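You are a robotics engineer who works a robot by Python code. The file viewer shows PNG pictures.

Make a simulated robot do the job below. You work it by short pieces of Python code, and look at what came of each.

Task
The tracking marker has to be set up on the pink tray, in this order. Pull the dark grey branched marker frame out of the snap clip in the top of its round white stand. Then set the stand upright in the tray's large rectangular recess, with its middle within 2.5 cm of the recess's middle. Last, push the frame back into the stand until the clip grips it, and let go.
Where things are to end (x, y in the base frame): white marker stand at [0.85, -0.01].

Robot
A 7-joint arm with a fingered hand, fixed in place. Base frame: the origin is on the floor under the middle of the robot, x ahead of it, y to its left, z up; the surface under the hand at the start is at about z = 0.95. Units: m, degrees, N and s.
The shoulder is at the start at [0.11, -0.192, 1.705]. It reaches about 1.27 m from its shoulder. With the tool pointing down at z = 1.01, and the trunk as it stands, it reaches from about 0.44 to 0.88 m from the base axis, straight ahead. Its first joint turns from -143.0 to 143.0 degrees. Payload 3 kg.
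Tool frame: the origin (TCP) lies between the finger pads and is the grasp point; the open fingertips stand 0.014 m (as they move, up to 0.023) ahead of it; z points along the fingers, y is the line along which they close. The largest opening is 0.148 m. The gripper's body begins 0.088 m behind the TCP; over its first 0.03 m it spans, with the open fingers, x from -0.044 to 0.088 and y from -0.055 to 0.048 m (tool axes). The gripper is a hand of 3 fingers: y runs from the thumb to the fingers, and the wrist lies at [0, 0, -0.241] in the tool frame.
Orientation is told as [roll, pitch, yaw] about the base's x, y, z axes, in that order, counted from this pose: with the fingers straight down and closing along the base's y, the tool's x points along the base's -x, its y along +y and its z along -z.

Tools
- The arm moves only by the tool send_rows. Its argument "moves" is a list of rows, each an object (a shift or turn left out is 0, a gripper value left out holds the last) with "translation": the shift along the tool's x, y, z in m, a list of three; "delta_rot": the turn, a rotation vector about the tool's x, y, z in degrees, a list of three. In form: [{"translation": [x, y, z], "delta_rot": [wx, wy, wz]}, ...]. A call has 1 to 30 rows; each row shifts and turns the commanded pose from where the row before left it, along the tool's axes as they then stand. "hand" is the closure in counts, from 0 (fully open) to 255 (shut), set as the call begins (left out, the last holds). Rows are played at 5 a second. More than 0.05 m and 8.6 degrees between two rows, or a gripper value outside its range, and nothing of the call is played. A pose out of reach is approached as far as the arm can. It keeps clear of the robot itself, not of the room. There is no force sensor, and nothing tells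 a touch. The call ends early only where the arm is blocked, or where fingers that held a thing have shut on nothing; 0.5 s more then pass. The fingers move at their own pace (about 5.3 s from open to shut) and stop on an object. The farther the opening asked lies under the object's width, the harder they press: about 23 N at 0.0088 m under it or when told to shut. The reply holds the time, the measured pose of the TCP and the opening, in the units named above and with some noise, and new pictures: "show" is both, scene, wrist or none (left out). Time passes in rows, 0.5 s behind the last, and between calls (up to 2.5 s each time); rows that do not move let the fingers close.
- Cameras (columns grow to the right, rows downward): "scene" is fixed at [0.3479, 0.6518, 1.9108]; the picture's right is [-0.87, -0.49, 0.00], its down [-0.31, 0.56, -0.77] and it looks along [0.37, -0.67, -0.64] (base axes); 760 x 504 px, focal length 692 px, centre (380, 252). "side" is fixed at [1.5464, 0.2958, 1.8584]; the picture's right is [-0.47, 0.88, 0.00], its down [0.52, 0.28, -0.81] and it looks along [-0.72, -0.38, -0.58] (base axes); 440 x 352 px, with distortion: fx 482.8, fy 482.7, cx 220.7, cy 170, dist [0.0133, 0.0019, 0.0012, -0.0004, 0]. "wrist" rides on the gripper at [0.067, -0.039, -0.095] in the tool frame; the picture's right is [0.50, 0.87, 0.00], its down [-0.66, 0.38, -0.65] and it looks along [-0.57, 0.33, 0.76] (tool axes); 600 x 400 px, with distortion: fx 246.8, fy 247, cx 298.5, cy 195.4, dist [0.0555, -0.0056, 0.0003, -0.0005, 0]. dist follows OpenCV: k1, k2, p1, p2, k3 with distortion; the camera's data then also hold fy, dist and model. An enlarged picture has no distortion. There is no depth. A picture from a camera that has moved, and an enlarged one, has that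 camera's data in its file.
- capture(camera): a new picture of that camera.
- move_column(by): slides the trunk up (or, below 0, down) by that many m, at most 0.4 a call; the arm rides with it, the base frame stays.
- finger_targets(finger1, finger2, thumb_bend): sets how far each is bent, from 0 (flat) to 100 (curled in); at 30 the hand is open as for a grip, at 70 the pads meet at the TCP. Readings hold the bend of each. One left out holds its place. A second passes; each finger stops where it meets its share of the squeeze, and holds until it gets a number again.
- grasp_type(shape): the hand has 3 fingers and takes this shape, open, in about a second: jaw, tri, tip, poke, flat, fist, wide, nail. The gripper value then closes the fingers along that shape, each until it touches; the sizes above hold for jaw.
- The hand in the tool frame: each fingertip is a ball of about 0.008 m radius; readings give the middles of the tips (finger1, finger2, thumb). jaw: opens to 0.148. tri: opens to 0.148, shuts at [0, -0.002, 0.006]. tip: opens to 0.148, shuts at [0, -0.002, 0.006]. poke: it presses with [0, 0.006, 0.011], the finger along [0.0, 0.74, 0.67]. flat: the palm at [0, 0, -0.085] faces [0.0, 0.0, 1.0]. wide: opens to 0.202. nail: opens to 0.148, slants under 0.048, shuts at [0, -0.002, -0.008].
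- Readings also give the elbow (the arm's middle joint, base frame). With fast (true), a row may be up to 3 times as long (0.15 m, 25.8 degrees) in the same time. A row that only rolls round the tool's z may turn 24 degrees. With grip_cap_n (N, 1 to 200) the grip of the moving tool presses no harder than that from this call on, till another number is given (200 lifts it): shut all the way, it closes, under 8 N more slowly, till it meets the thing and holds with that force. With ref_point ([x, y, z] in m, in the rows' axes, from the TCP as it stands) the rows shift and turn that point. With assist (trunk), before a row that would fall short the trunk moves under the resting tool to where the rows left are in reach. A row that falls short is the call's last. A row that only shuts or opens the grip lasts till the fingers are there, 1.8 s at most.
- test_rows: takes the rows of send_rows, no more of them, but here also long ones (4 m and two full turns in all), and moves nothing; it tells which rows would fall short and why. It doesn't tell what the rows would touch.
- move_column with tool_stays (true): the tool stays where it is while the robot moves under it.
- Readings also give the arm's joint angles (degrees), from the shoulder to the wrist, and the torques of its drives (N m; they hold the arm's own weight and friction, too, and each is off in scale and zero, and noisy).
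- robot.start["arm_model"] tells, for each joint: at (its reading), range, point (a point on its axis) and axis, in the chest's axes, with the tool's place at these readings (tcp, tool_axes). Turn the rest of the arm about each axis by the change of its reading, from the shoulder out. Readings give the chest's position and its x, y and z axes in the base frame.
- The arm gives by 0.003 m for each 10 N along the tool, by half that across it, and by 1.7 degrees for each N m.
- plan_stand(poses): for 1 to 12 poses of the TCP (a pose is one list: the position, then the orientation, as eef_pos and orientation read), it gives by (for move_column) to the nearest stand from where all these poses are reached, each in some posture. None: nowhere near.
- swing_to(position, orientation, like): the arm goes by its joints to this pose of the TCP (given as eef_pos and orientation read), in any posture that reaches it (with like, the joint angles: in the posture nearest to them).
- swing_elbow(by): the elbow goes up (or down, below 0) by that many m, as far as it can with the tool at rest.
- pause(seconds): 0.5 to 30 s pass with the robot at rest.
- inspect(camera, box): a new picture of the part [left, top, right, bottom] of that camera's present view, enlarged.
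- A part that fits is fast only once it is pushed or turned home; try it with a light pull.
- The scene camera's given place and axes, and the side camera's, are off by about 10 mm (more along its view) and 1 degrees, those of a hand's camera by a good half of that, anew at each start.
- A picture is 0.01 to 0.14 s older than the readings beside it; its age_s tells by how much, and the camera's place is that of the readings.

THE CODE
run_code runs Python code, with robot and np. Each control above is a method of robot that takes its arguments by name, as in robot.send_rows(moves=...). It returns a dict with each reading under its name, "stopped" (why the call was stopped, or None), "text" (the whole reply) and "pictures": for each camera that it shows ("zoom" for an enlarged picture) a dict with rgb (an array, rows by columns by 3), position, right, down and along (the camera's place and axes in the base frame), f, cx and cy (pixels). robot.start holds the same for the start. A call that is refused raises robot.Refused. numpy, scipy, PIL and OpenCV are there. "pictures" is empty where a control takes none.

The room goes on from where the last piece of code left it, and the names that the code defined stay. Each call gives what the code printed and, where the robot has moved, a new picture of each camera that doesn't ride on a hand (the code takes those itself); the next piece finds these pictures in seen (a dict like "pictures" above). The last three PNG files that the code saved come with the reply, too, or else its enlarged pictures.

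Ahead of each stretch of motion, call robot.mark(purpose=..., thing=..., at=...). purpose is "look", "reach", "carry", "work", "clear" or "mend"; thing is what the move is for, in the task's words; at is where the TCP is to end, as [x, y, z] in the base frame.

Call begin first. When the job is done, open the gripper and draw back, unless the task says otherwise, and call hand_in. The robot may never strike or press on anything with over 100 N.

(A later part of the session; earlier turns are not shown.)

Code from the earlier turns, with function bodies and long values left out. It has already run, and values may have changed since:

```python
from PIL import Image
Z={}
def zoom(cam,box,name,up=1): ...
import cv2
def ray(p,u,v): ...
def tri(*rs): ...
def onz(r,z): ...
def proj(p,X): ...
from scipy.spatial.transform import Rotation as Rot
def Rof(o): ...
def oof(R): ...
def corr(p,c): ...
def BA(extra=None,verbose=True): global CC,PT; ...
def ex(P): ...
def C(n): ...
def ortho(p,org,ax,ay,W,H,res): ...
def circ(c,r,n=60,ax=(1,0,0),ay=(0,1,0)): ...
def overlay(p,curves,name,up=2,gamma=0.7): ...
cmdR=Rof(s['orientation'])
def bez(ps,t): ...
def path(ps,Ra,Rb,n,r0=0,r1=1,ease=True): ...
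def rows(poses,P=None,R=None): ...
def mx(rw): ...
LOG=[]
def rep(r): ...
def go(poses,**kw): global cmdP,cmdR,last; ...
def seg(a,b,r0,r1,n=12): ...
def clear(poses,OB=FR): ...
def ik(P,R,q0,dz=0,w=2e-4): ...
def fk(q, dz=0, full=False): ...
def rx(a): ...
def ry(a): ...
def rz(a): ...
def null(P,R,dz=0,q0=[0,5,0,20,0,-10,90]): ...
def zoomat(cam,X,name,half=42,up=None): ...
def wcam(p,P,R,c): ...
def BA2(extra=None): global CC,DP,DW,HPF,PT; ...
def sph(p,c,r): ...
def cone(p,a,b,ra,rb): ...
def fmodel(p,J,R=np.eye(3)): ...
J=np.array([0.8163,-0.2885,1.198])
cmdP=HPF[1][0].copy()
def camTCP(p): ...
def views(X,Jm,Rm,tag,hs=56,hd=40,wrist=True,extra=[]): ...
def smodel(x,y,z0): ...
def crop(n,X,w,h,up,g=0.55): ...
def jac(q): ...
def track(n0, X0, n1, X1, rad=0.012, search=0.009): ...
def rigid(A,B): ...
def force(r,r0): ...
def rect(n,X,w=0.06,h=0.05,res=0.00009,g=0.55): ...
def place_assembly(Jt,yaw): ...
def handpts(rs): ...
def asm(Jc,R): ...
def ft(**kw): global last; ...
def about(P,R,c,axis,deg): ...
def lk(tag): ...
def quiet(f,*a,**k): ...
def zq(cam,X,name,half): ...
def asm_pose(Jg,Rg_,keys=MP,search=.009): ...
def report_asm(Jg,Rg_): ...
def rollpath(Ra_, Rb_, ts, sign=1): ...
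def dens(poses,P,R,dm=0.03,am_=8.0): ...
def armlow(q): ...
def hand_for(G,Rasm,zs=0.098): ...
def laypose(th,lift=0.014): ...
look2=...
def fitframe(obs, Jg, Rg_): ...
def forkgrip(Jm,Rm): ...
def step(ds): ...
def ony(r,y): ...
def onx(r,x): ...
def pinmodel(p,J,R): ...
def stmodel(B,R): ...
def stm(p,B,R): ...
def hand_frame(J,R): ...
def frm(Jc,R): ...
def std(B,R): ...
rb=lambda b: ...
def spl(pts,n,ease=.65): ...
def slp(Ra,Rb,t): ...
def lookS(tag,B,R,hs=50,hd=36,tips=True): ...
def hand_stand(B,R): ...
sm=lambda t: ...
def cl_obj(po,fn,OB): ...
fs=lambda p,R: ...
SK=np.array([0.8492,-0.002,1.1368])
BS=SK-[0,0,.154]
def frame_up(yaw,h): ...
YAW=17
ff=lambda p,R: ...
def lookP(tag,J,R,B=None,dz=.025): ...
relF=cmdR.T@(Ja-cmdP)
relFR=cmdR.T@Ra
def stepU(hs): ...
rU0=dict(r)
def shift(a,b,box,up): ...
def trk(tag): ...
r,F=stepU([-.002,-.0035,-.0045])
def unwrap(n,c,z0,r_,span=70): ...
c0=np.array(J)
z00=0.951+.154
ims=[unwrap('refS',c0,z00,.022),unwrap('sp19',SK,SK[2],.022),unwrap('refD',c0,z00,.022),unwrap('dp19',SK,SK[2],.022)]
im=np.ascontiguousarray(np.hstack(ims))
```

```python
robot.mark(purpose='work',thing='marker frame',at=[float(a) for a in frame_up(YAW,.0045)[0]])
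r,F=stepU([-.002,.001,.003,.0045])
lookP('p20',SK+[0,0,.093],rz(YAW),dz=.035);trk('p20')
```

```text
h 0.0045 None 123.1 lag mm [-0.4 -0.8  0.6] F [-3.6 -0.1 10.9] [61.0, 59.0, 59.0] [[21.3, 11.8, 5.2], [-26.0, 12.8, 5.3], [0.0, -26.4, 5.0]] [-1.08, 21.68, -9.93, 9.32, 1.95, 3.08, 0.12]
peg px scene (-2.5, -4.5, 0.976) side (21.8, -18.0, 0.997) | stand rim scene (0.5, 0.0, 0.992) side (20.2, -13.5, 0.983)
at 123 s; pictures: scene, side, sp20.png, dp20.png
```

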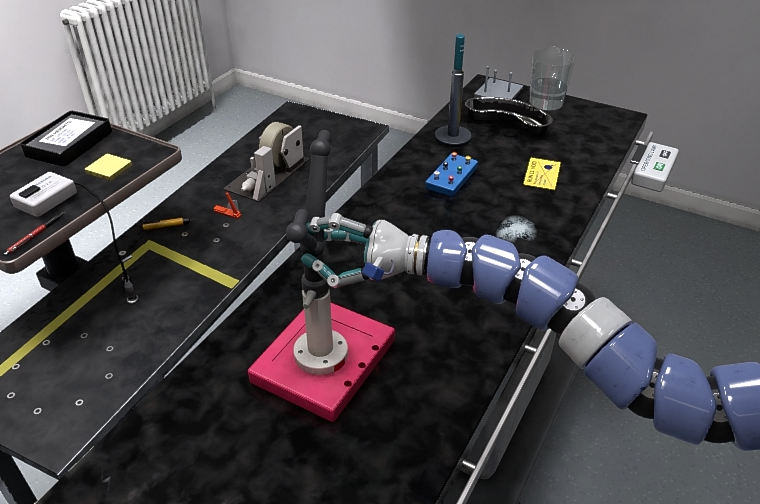

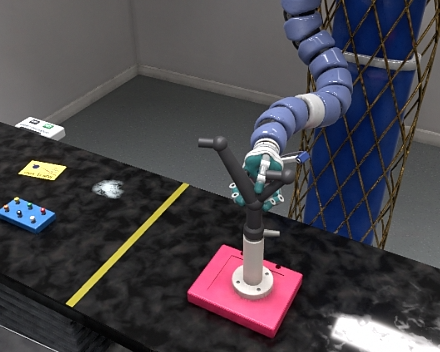

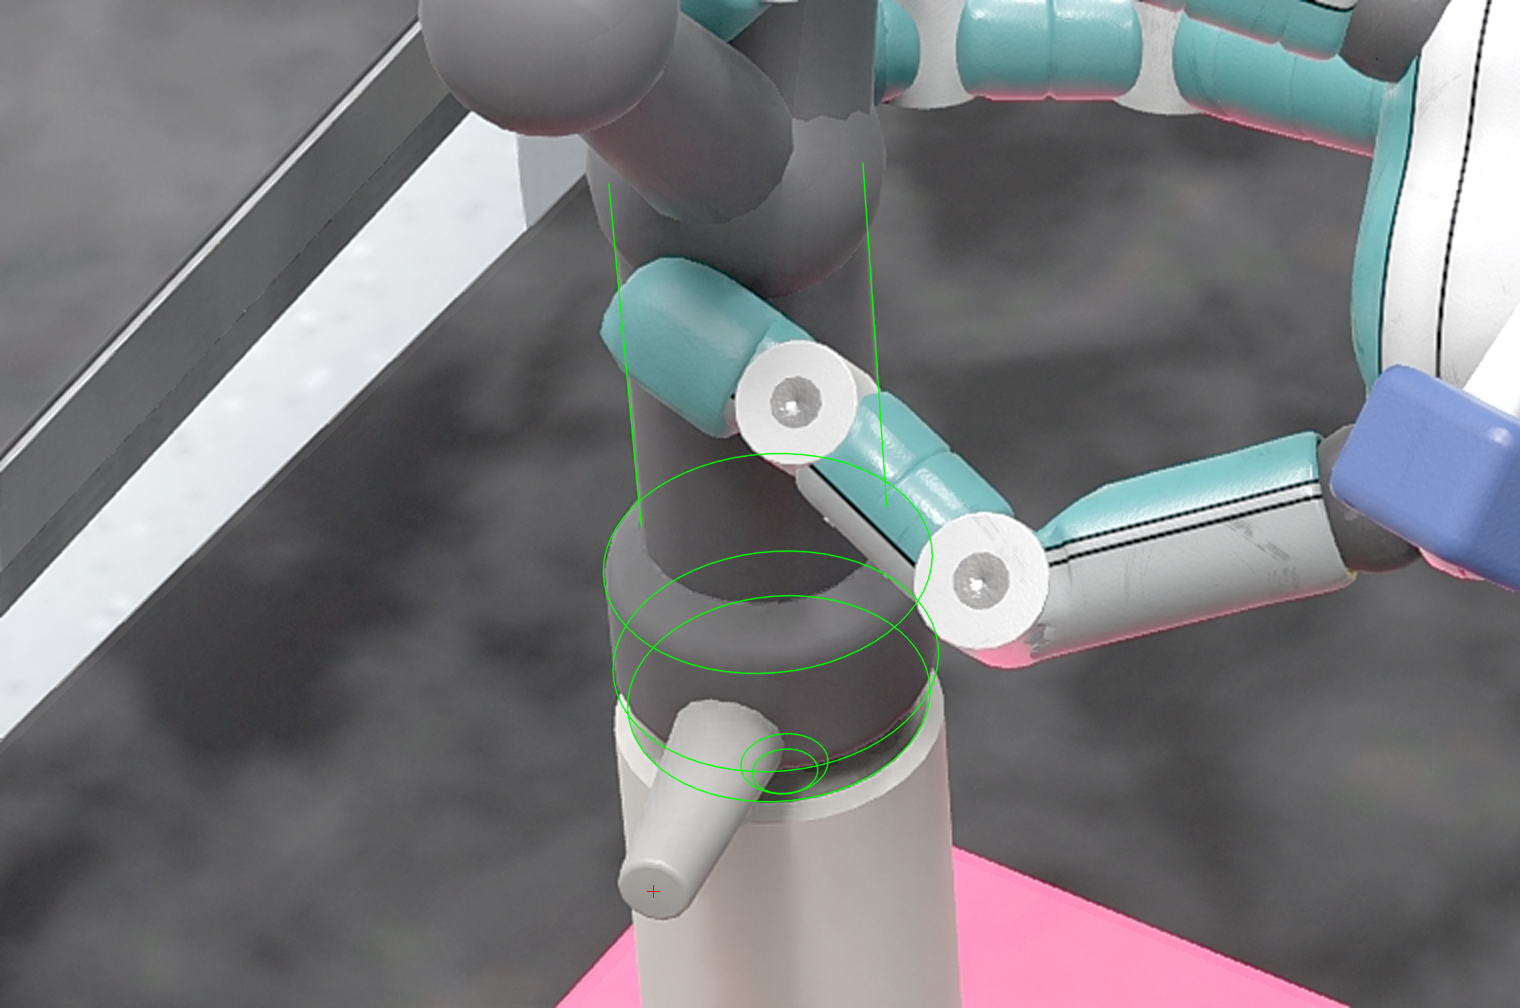

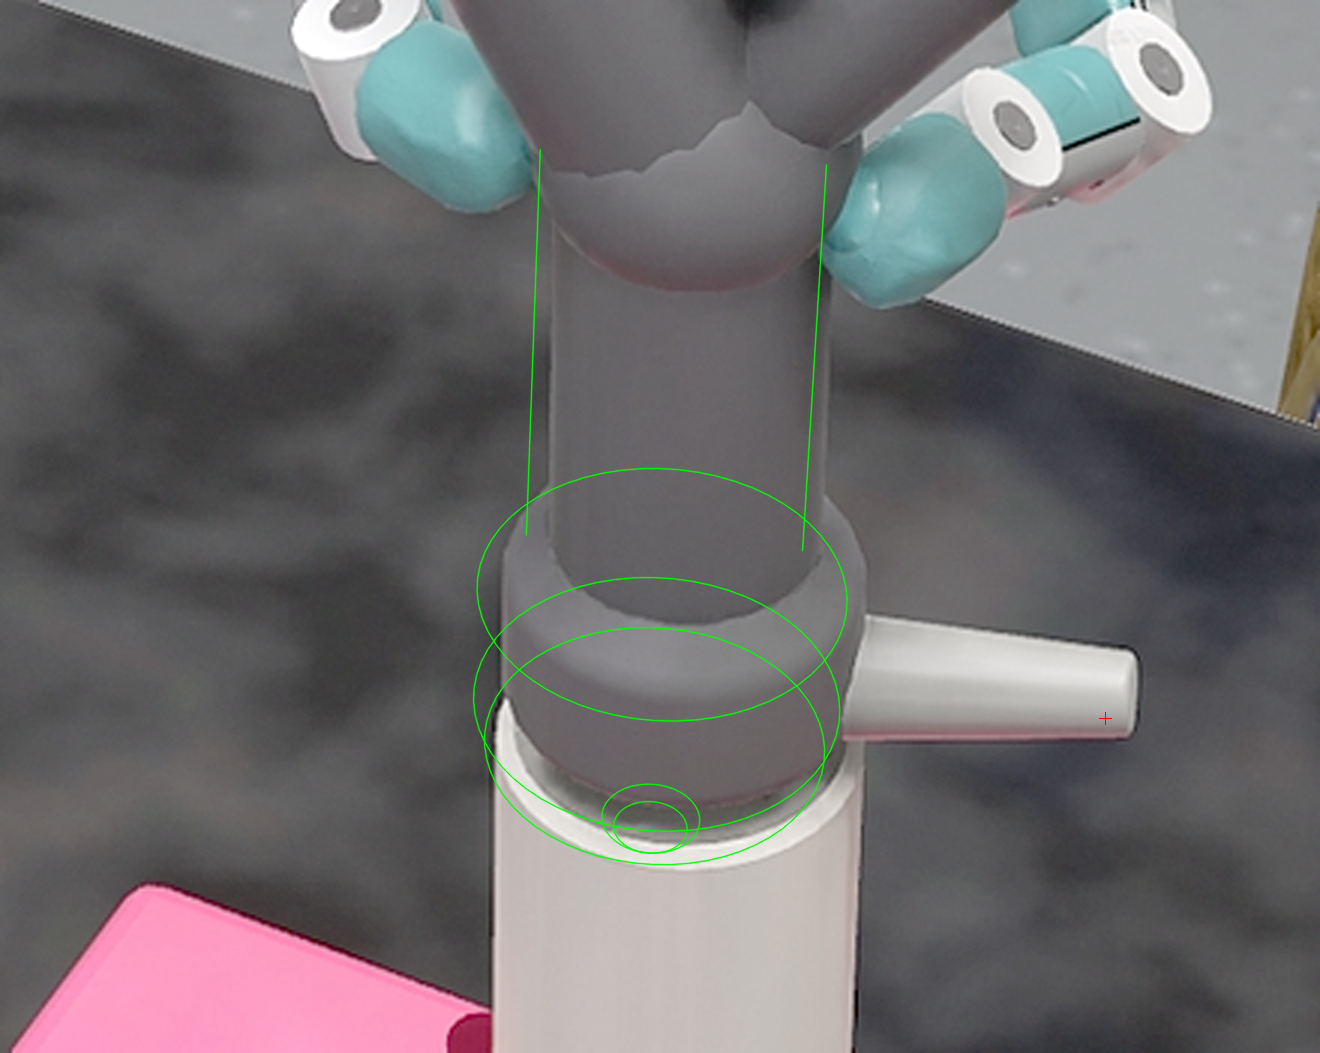

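```python
zq('scene',BS+[0,0,.02],'sp21',48);zq('side',BS+[0,0,.02],'dp21',40)
for n,up in (('sp21',2),('dp21',3)): overlay(C(n),stmodel(BS,np.eye(3))[:2],n+'.png',up,gamma=1)
```

```text
at 123 s; pictures: sp21.png, dp21.png
```

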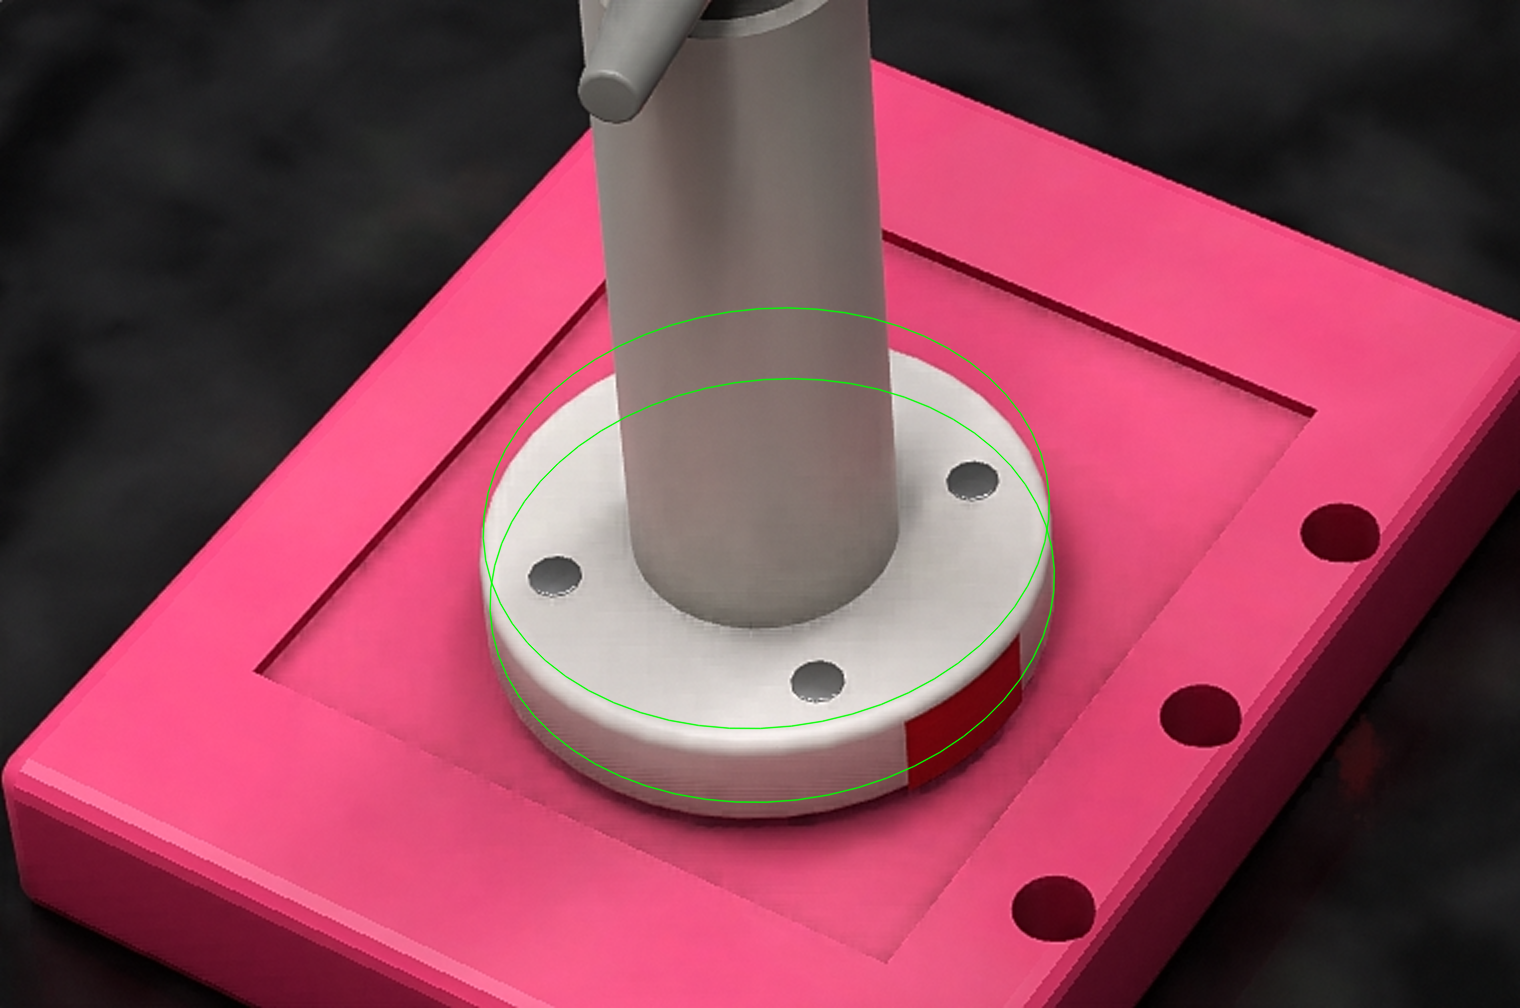

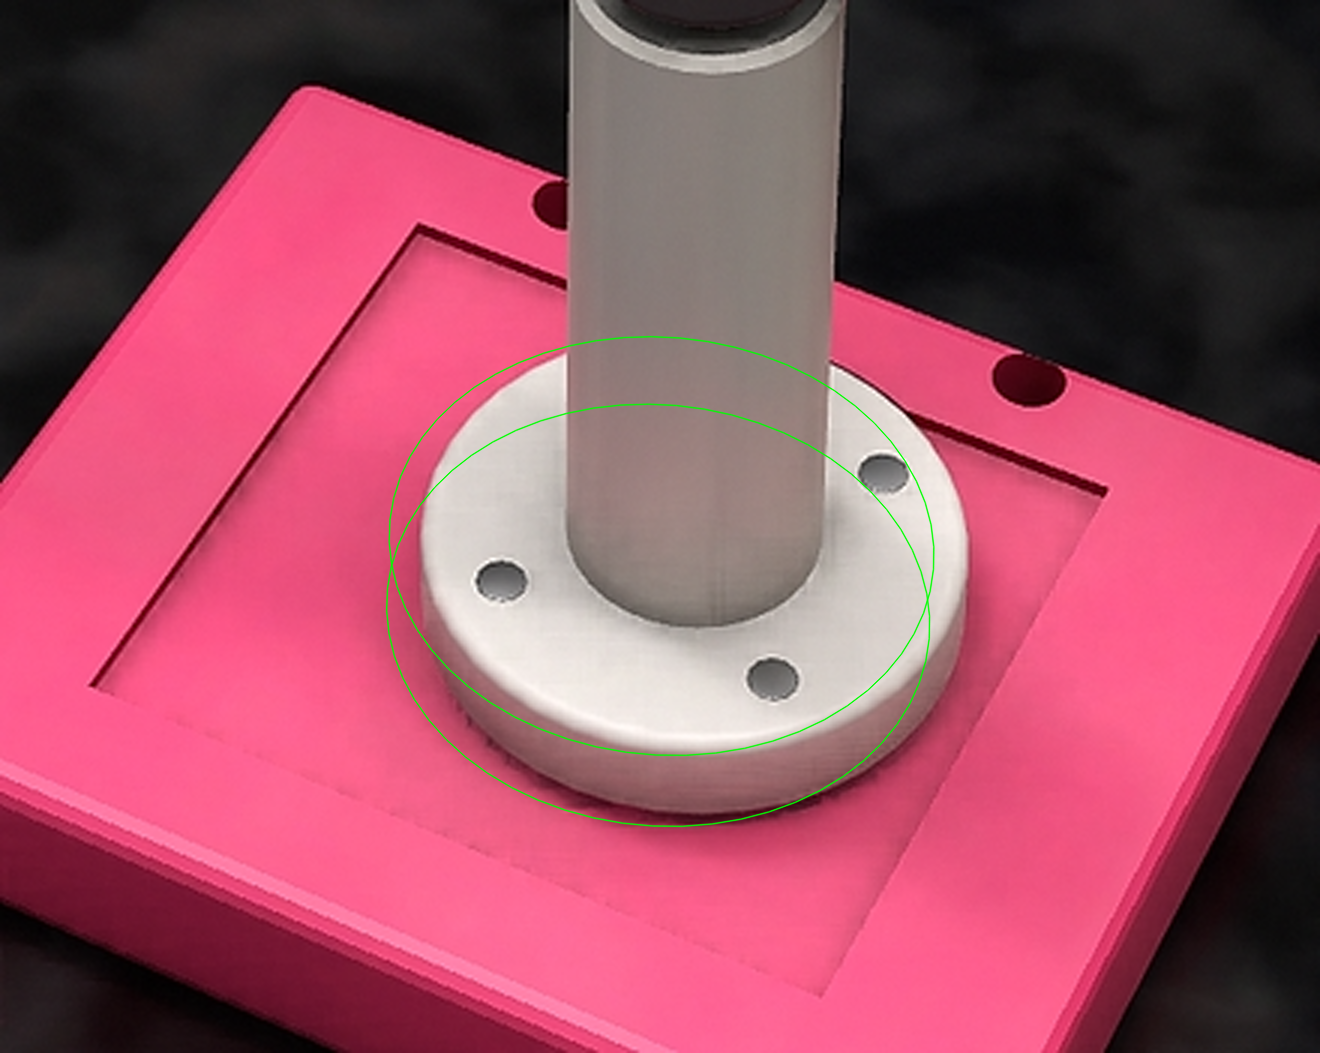

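```python
S=C('sp21');D=C('dp21')
ha,ea=tri(ray(S,555/2,577/2),ray(D,772/3,679/3));hb,eb=tri(ray(S,818/2,682/2),ray(D,883/3,473/3));print(ha,ea,hb,eb)
zt=(ha[2]+hb[2])/2-.001
hc=onz(ray(D,501/3,581/3),zt);hd_=onz(ray(S,972/2,481/2),zt);cen=(ha+hb+hc+hd_)/4;print('flange top centre',cen)
top=tri(ray(C('sp20'),*(proj(C('sp20'),SK)[0]+np.array([1.5,0.5])/2)),ray(C('dp20'),*(proj(C('dp20'),SK)[0]+np.array([23,-13.5])/3)));print('top',top)
ax=top[0]-cen;ax/=np.linalg.norm(ax);print('axis',ax)
Bn=cen-0.02*ax
rc=[tri(ray(S,a/2,b/2),ray(D,c/3,d/3))[0] for a,b,c,d in ((254,670,823,997),(886,963,1109,488),(1318,410,417,224))];print(rc,(rc[0]+rc[2])/2)
Rc=Rot.align_vectors([[0,0,1]],[ax])[0].as_matrix()
Bg=np.array([0.850,-0.0095,BS[2]-0.0012])
Pe=Bg+Rc@(cmdP-Bn);Re=Rc@cmdR;print(cmdP,Pe)
P0_,R0_=cmdP.copy(),cmdR.copy()
po=[(P0_+(Pe-P0_)*[a,a,b]+[0,0,c],slp(R0_,Re,a)) for a,b,c in ((.25,0,.0004),(.65,0,.0005),(.95,.1,0),(1,.55,0),(1,1,0))]
if np.linalg.norm(Pe-P0_)<0.015:
    robot.mark(purpose='carry',thing='white marker stand',at=[float(a) for a in Pe])
    r=quiet(go,po);print(r['stopped'],r['eef_pos'],r['bend'],force(r,rU0))
    look2('p22',Bg+[0,0,.2485],rz(YAW),zs=.12,hs=84,hd=70,model=lambda p,J,R:stmodel(np.r_[Bg[:2],BS[2]],np.eye(3))[:3])
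```

```text
[0.8704 0.029  1.0051] [0.0002, 0.0002] [0.8196 0.0271 1.0056] [0.0001, 0.0001]
flange top centre [0.846  0.0027 1.0049]
top (array([0.8476, 0.    , 1.1389]), [0.0003, 0.0003])
axis [ 0.0115 -0.0197  0.9997]
[array([0.9129, 0.0585, 0.9871]), array([0.7876, 0.0583, 0.9867]), array([ 0.7879, -0.0812,  0.9862])] [ 0.8504 -0.0114  0.9867]
[0.8462 0.0011 1.2421] [ 0.8475 -0.0064  1.2388]
None [0.8455, -0.005, 1.2389] [61.0, 59.0, 59.0] [ 4.404   2.3777 -2.855 ]
at 125 s; pictures: scene, side, sp22.png, dp22.png, wp22.png
```

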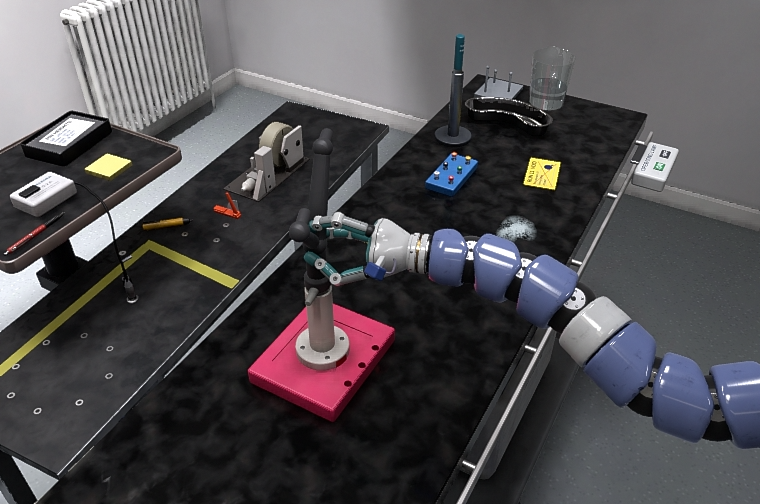

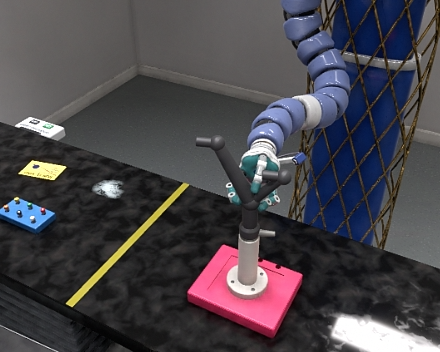

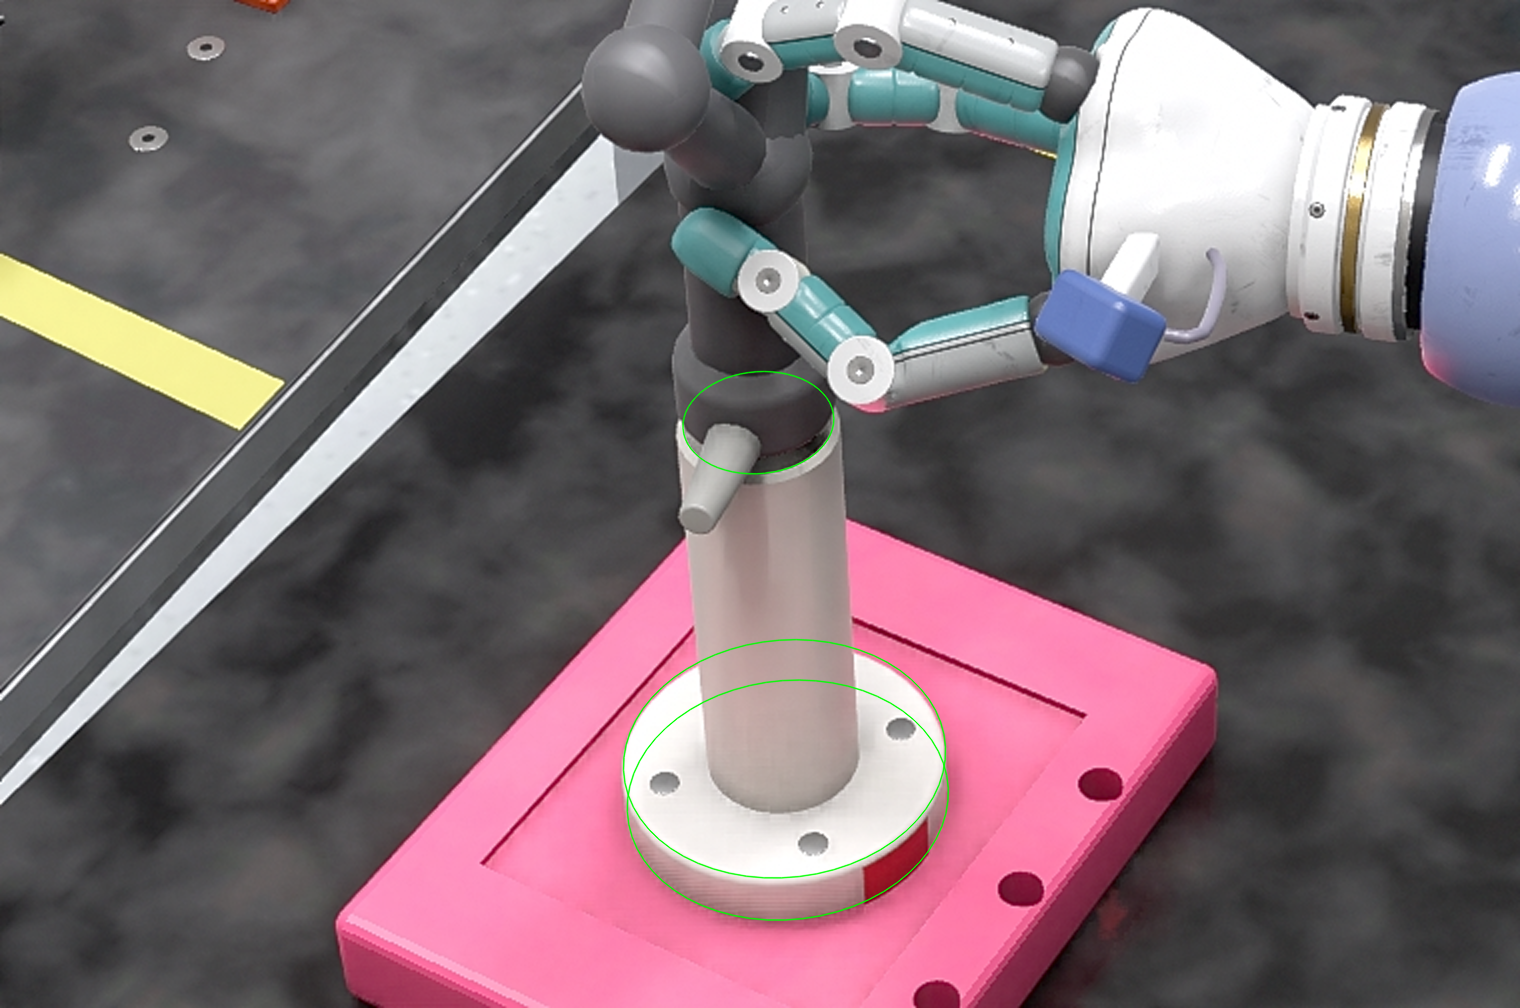

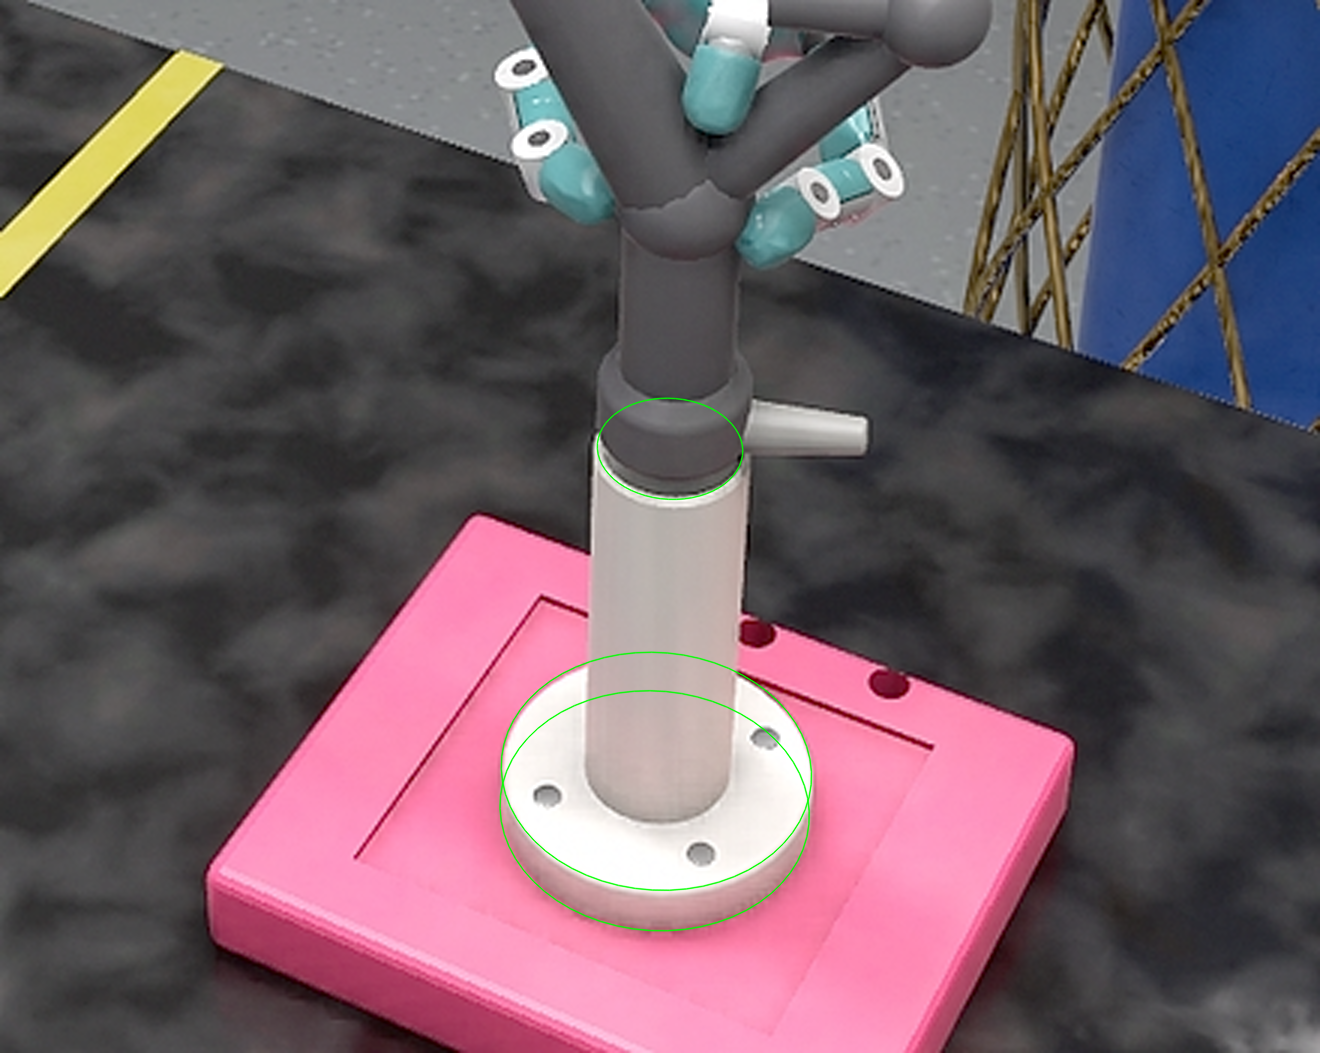

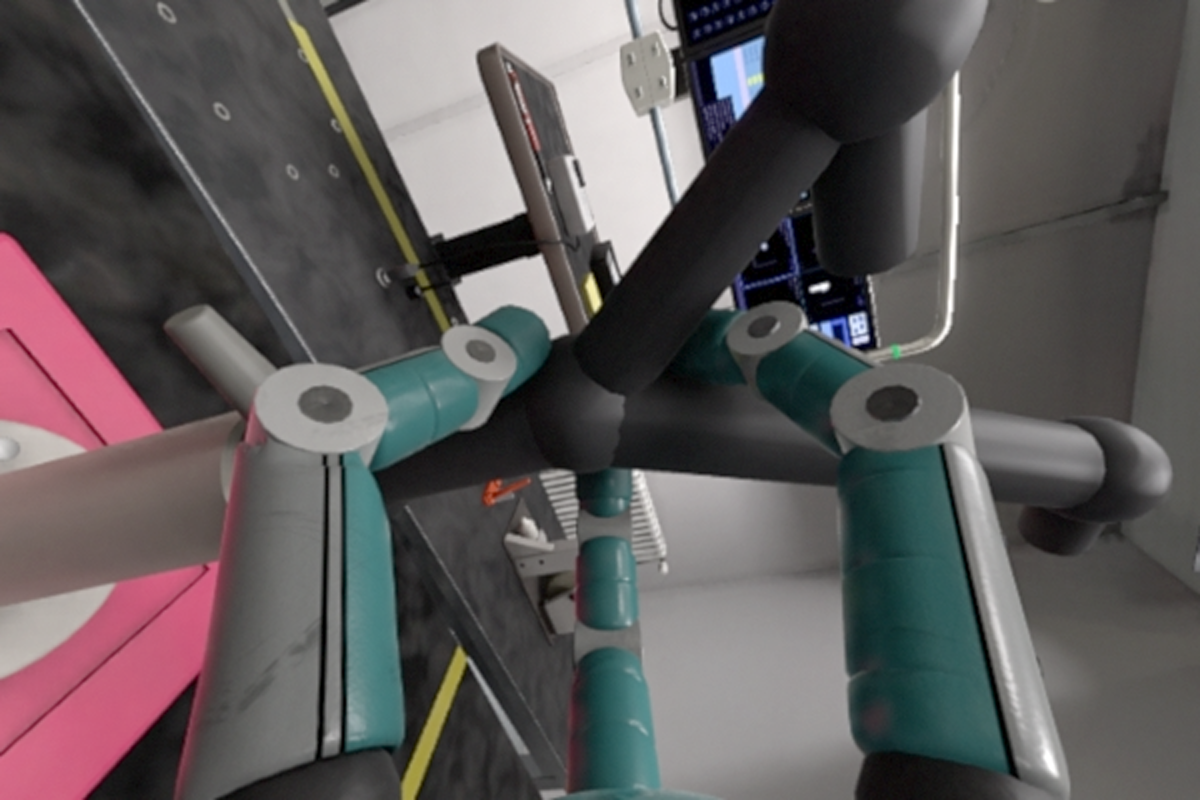

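```python
Pe,Re=cmdP.copy(),cmdR.copy();bk=-(rz(YAW)@np.array([1.,0,0]))
pa=[(Pe+bk*d,Re) for d in (.006,.016,.030,.045)];pb=[(Pe+bk*d,Re) for d in (.058,.072,.086,.099,.110,.119,.126,.130)]
HD=handpts([rb(50.7)]*3);print(clear([(Pe,Re)]+pa,frm(Pe+Re@relF,Re@relFR)))
t=robot.test_rows(moves=rows(pa+pb));print(t['text'][:200])
if 'every row' in t['text']:
    robot.mark(purpose='clear',thing='marker frame',at=[float(a) for a in pb[-1][0]])
    r=quiet(go,[(Pe,Re)],hand=132);print(r['stopped'],r['bend'])
    if max(r['bend'])<54:
        r=quiet(go,pa);print(r['stopped'],r['eef_pos'])
        if not r['stopped']: r=go(pb,hand=0)
zq('scene',BS+[0,0,.04],'sp23',58);zq('side',BS+[0,0,.06],'dp23',52)
for n,up in (('sp23',2),('dp23',3)): overlay(C(n),stmodel(np.array([.8504,-.0113,BS[2]]),np.eye(3))[:3],n+'.png',up,gamma=.8)
a=[Z['S0']['rgb'],robot.capture(camera='scene')['pictures']['scene']['rgb']]
Image.fromarray(np.hstack(a)).save('beforeafter.png')
```

```text
[-0.003, 0.001, 0.008, 0.016, 0.028]
every row is in reach
fingertips at the last pose, as now bent (base frame): [[0.725, -0.038, 1.262], [0.733, -0.068, 1.228], [0.719, -0.024, 1.22]]
None [50.0, 51.0, 51.0]
None [0.8026, -0.0199, 1.2377]
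stopped None
clock 129.4
eef_pos [0.7197, -0.0435, 1.2381]
orientation [88.1, 48.0, -74.7]
finger_gap 0.1471
bend [30.0, 30.0, 30.0]
fingertips [[0.0714, 0.0409, 0.0057], [-0.0715, 0.0406, 0.0064], [0.0002, -0.0817, 0.0056]]
joint angles [-5.9, -4.2, -26.1, 34.2, 20.2, -16.9, -19.0]
joint torques [1.3, 8.77, -3.08, 2.57, 1.56, 0.31, -0.08]
err mm [-3.4468  0.9559 -0.7393] deg [-0.0226  0.2096 -0.1444]
at 129 s; pictures: scene, side, sp23.png, dp23.png, beforeafter.png
```

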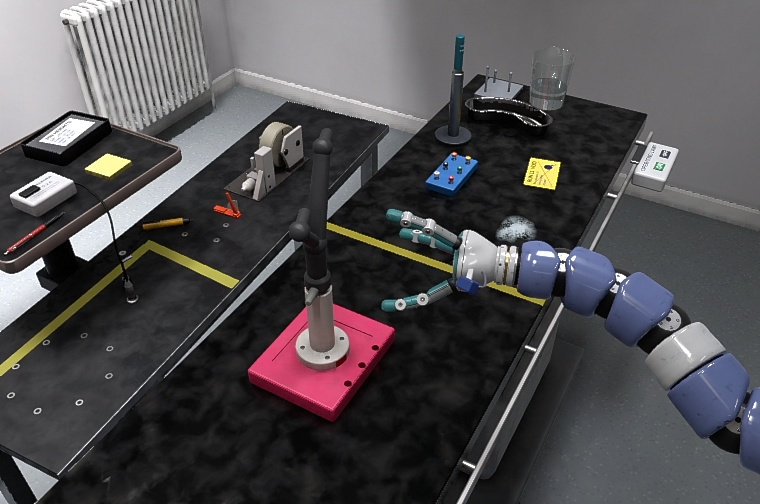

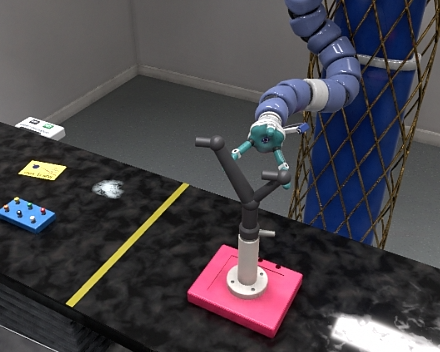

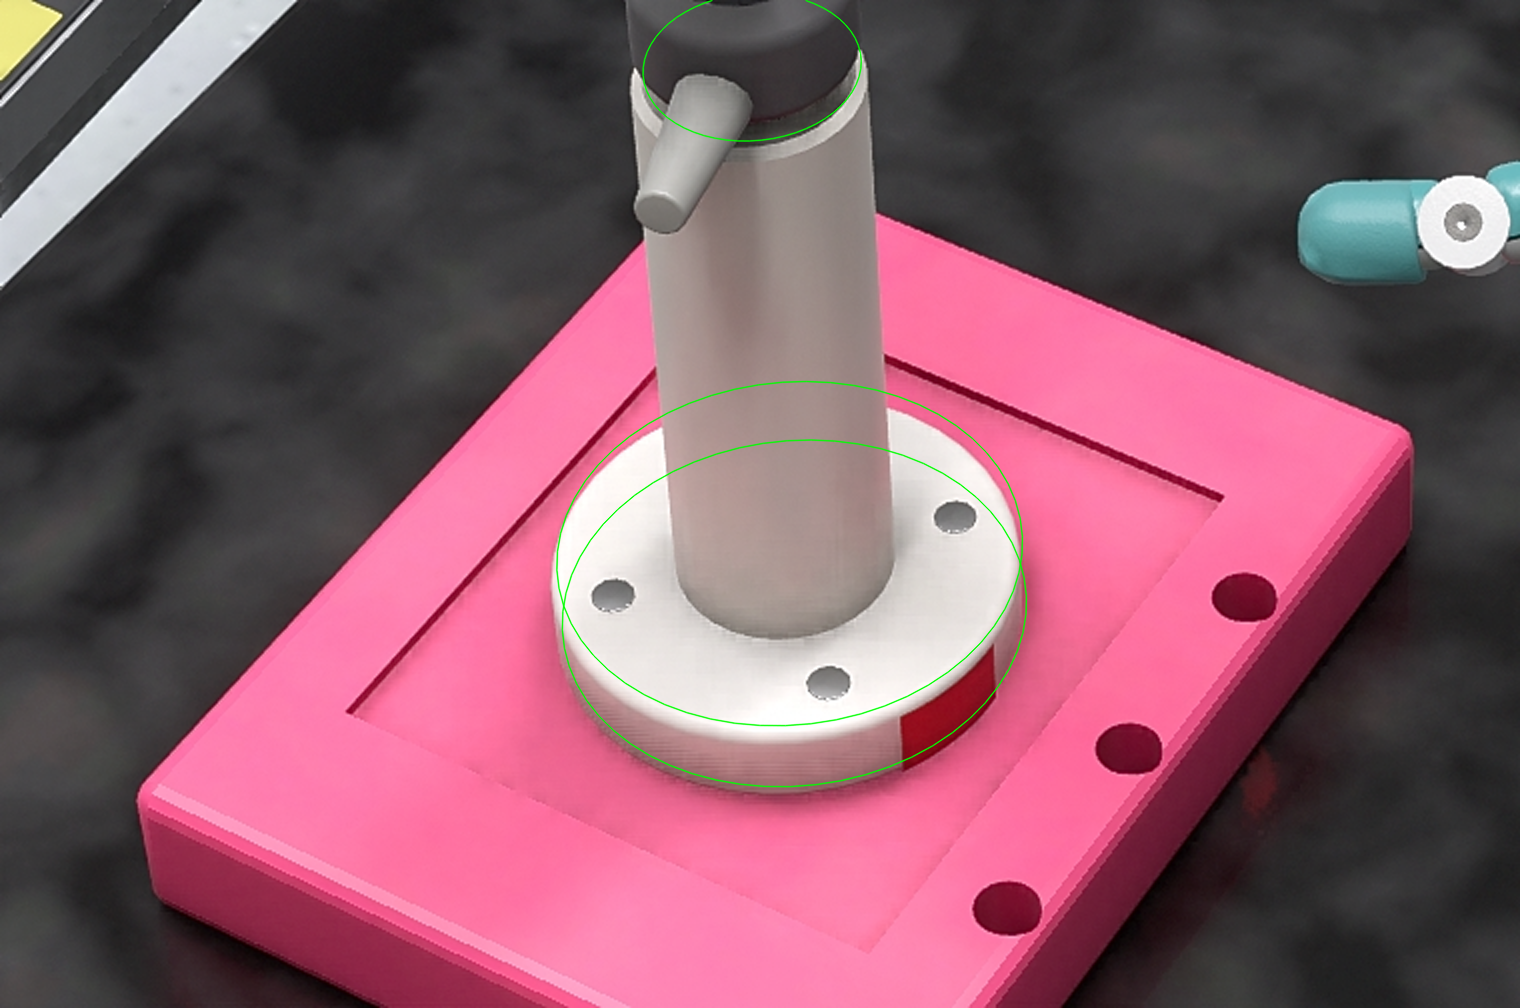

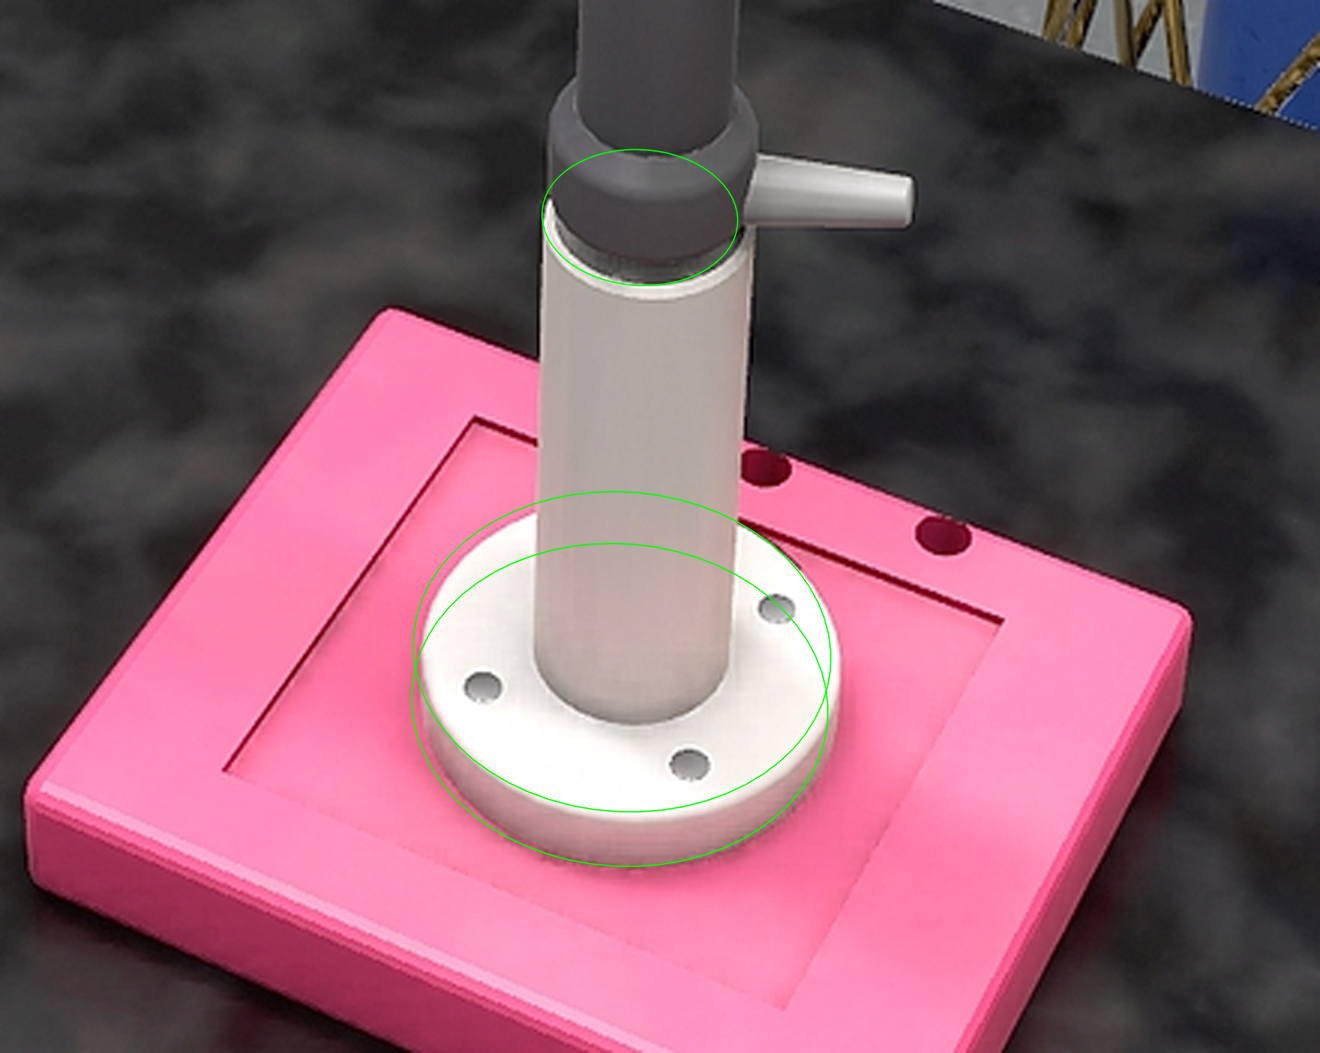

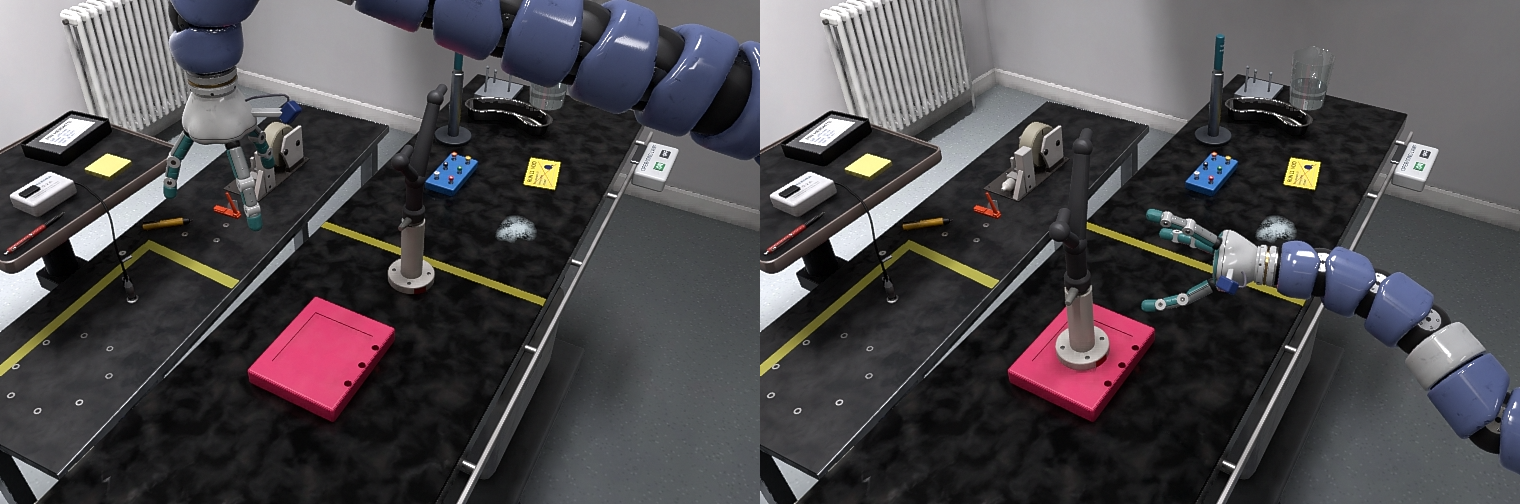

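```python
S=C('sp23');D=C('dp23')
ha,_=tri(ray(S,613/2,596/2),ray(D,690/3,765/3));hb,_=tri(ray(S,828/2,683/2),ray(D,777/3,608/3));zt=(ha[2]+hb[2])/2
cen=(ha+hb+onz(ray(D,483/3,687/3),zt)+onz(ray(S,955/2,517/2),zt))/4
rc=(tri(ray(S,346/2,711/2),ray(D,786/3,1010/3))[0]+tri(ray(S,1225/2,496/2),ray(D,474/3,416/3))[0])/2
print('stand',cen,'recess',rc,'off mm',np.linalg.norm((cen-rc)[:2])*1000)
zq('scene',SK,'sp24',42);zq('side',SK,'dp24',30)
im=np.ascontiguousarray(np.hstack([unwrap('refS',c0,z00,.022),unwrap('sp24',cen,SK[2],.022),unwrap('refD',c0,z00,.022),unwrap('dp24',cen,SK[2],.022)]))
Image.fromarray(im).save('cmp.png')
```

```text
stand [ 0.8499 -0.009   1.0029] recess [ 0.8504 -0.0112  0.9866] off mm 2.2628016514220333
at 129 s; pictures: cmp.png
```

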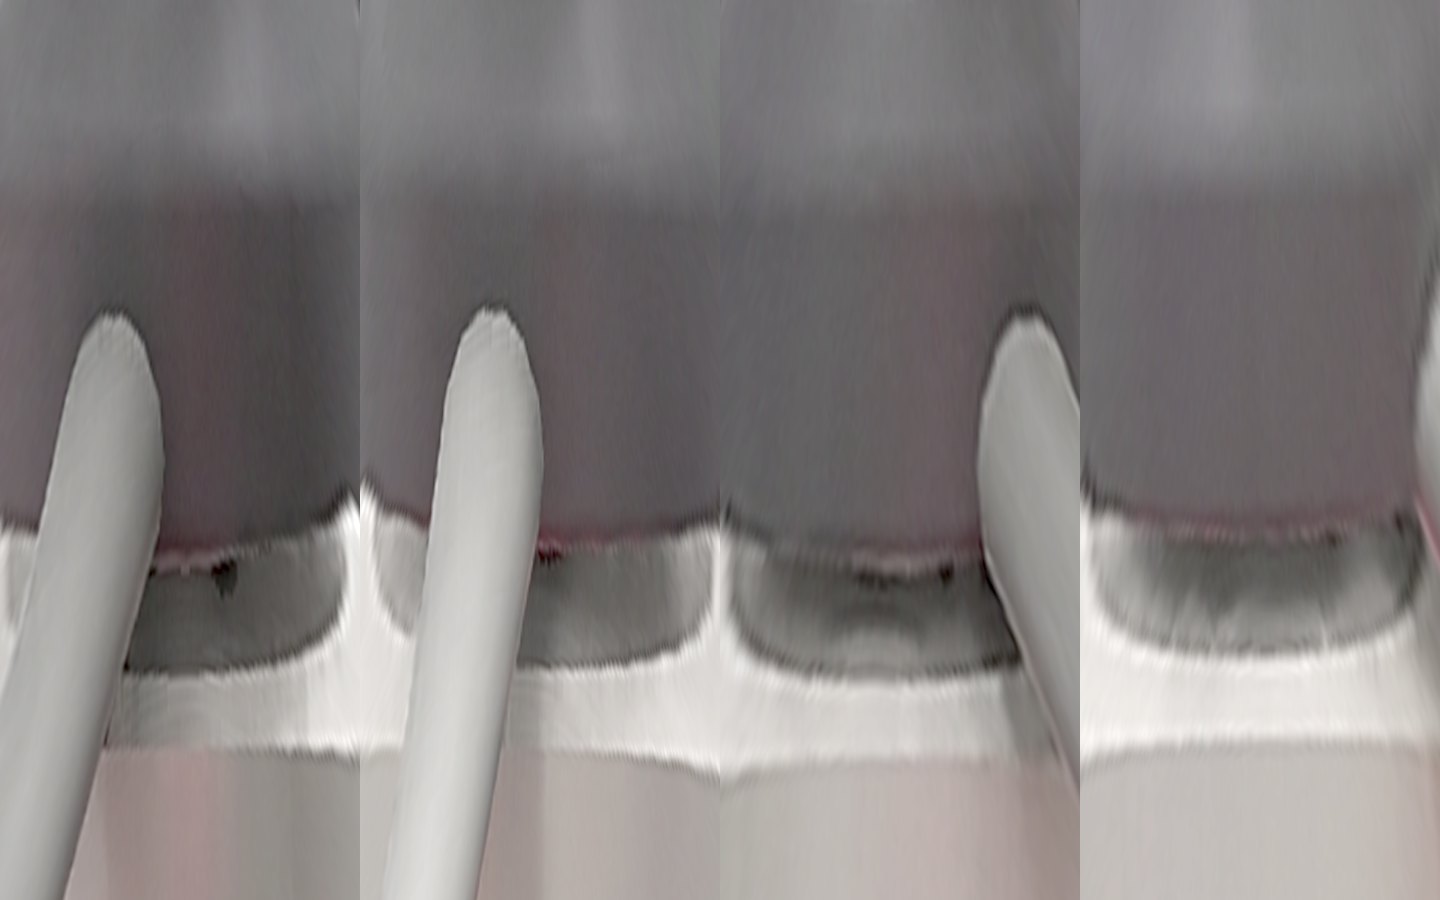

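Request:
hand_in()

```text
Handed in.
```

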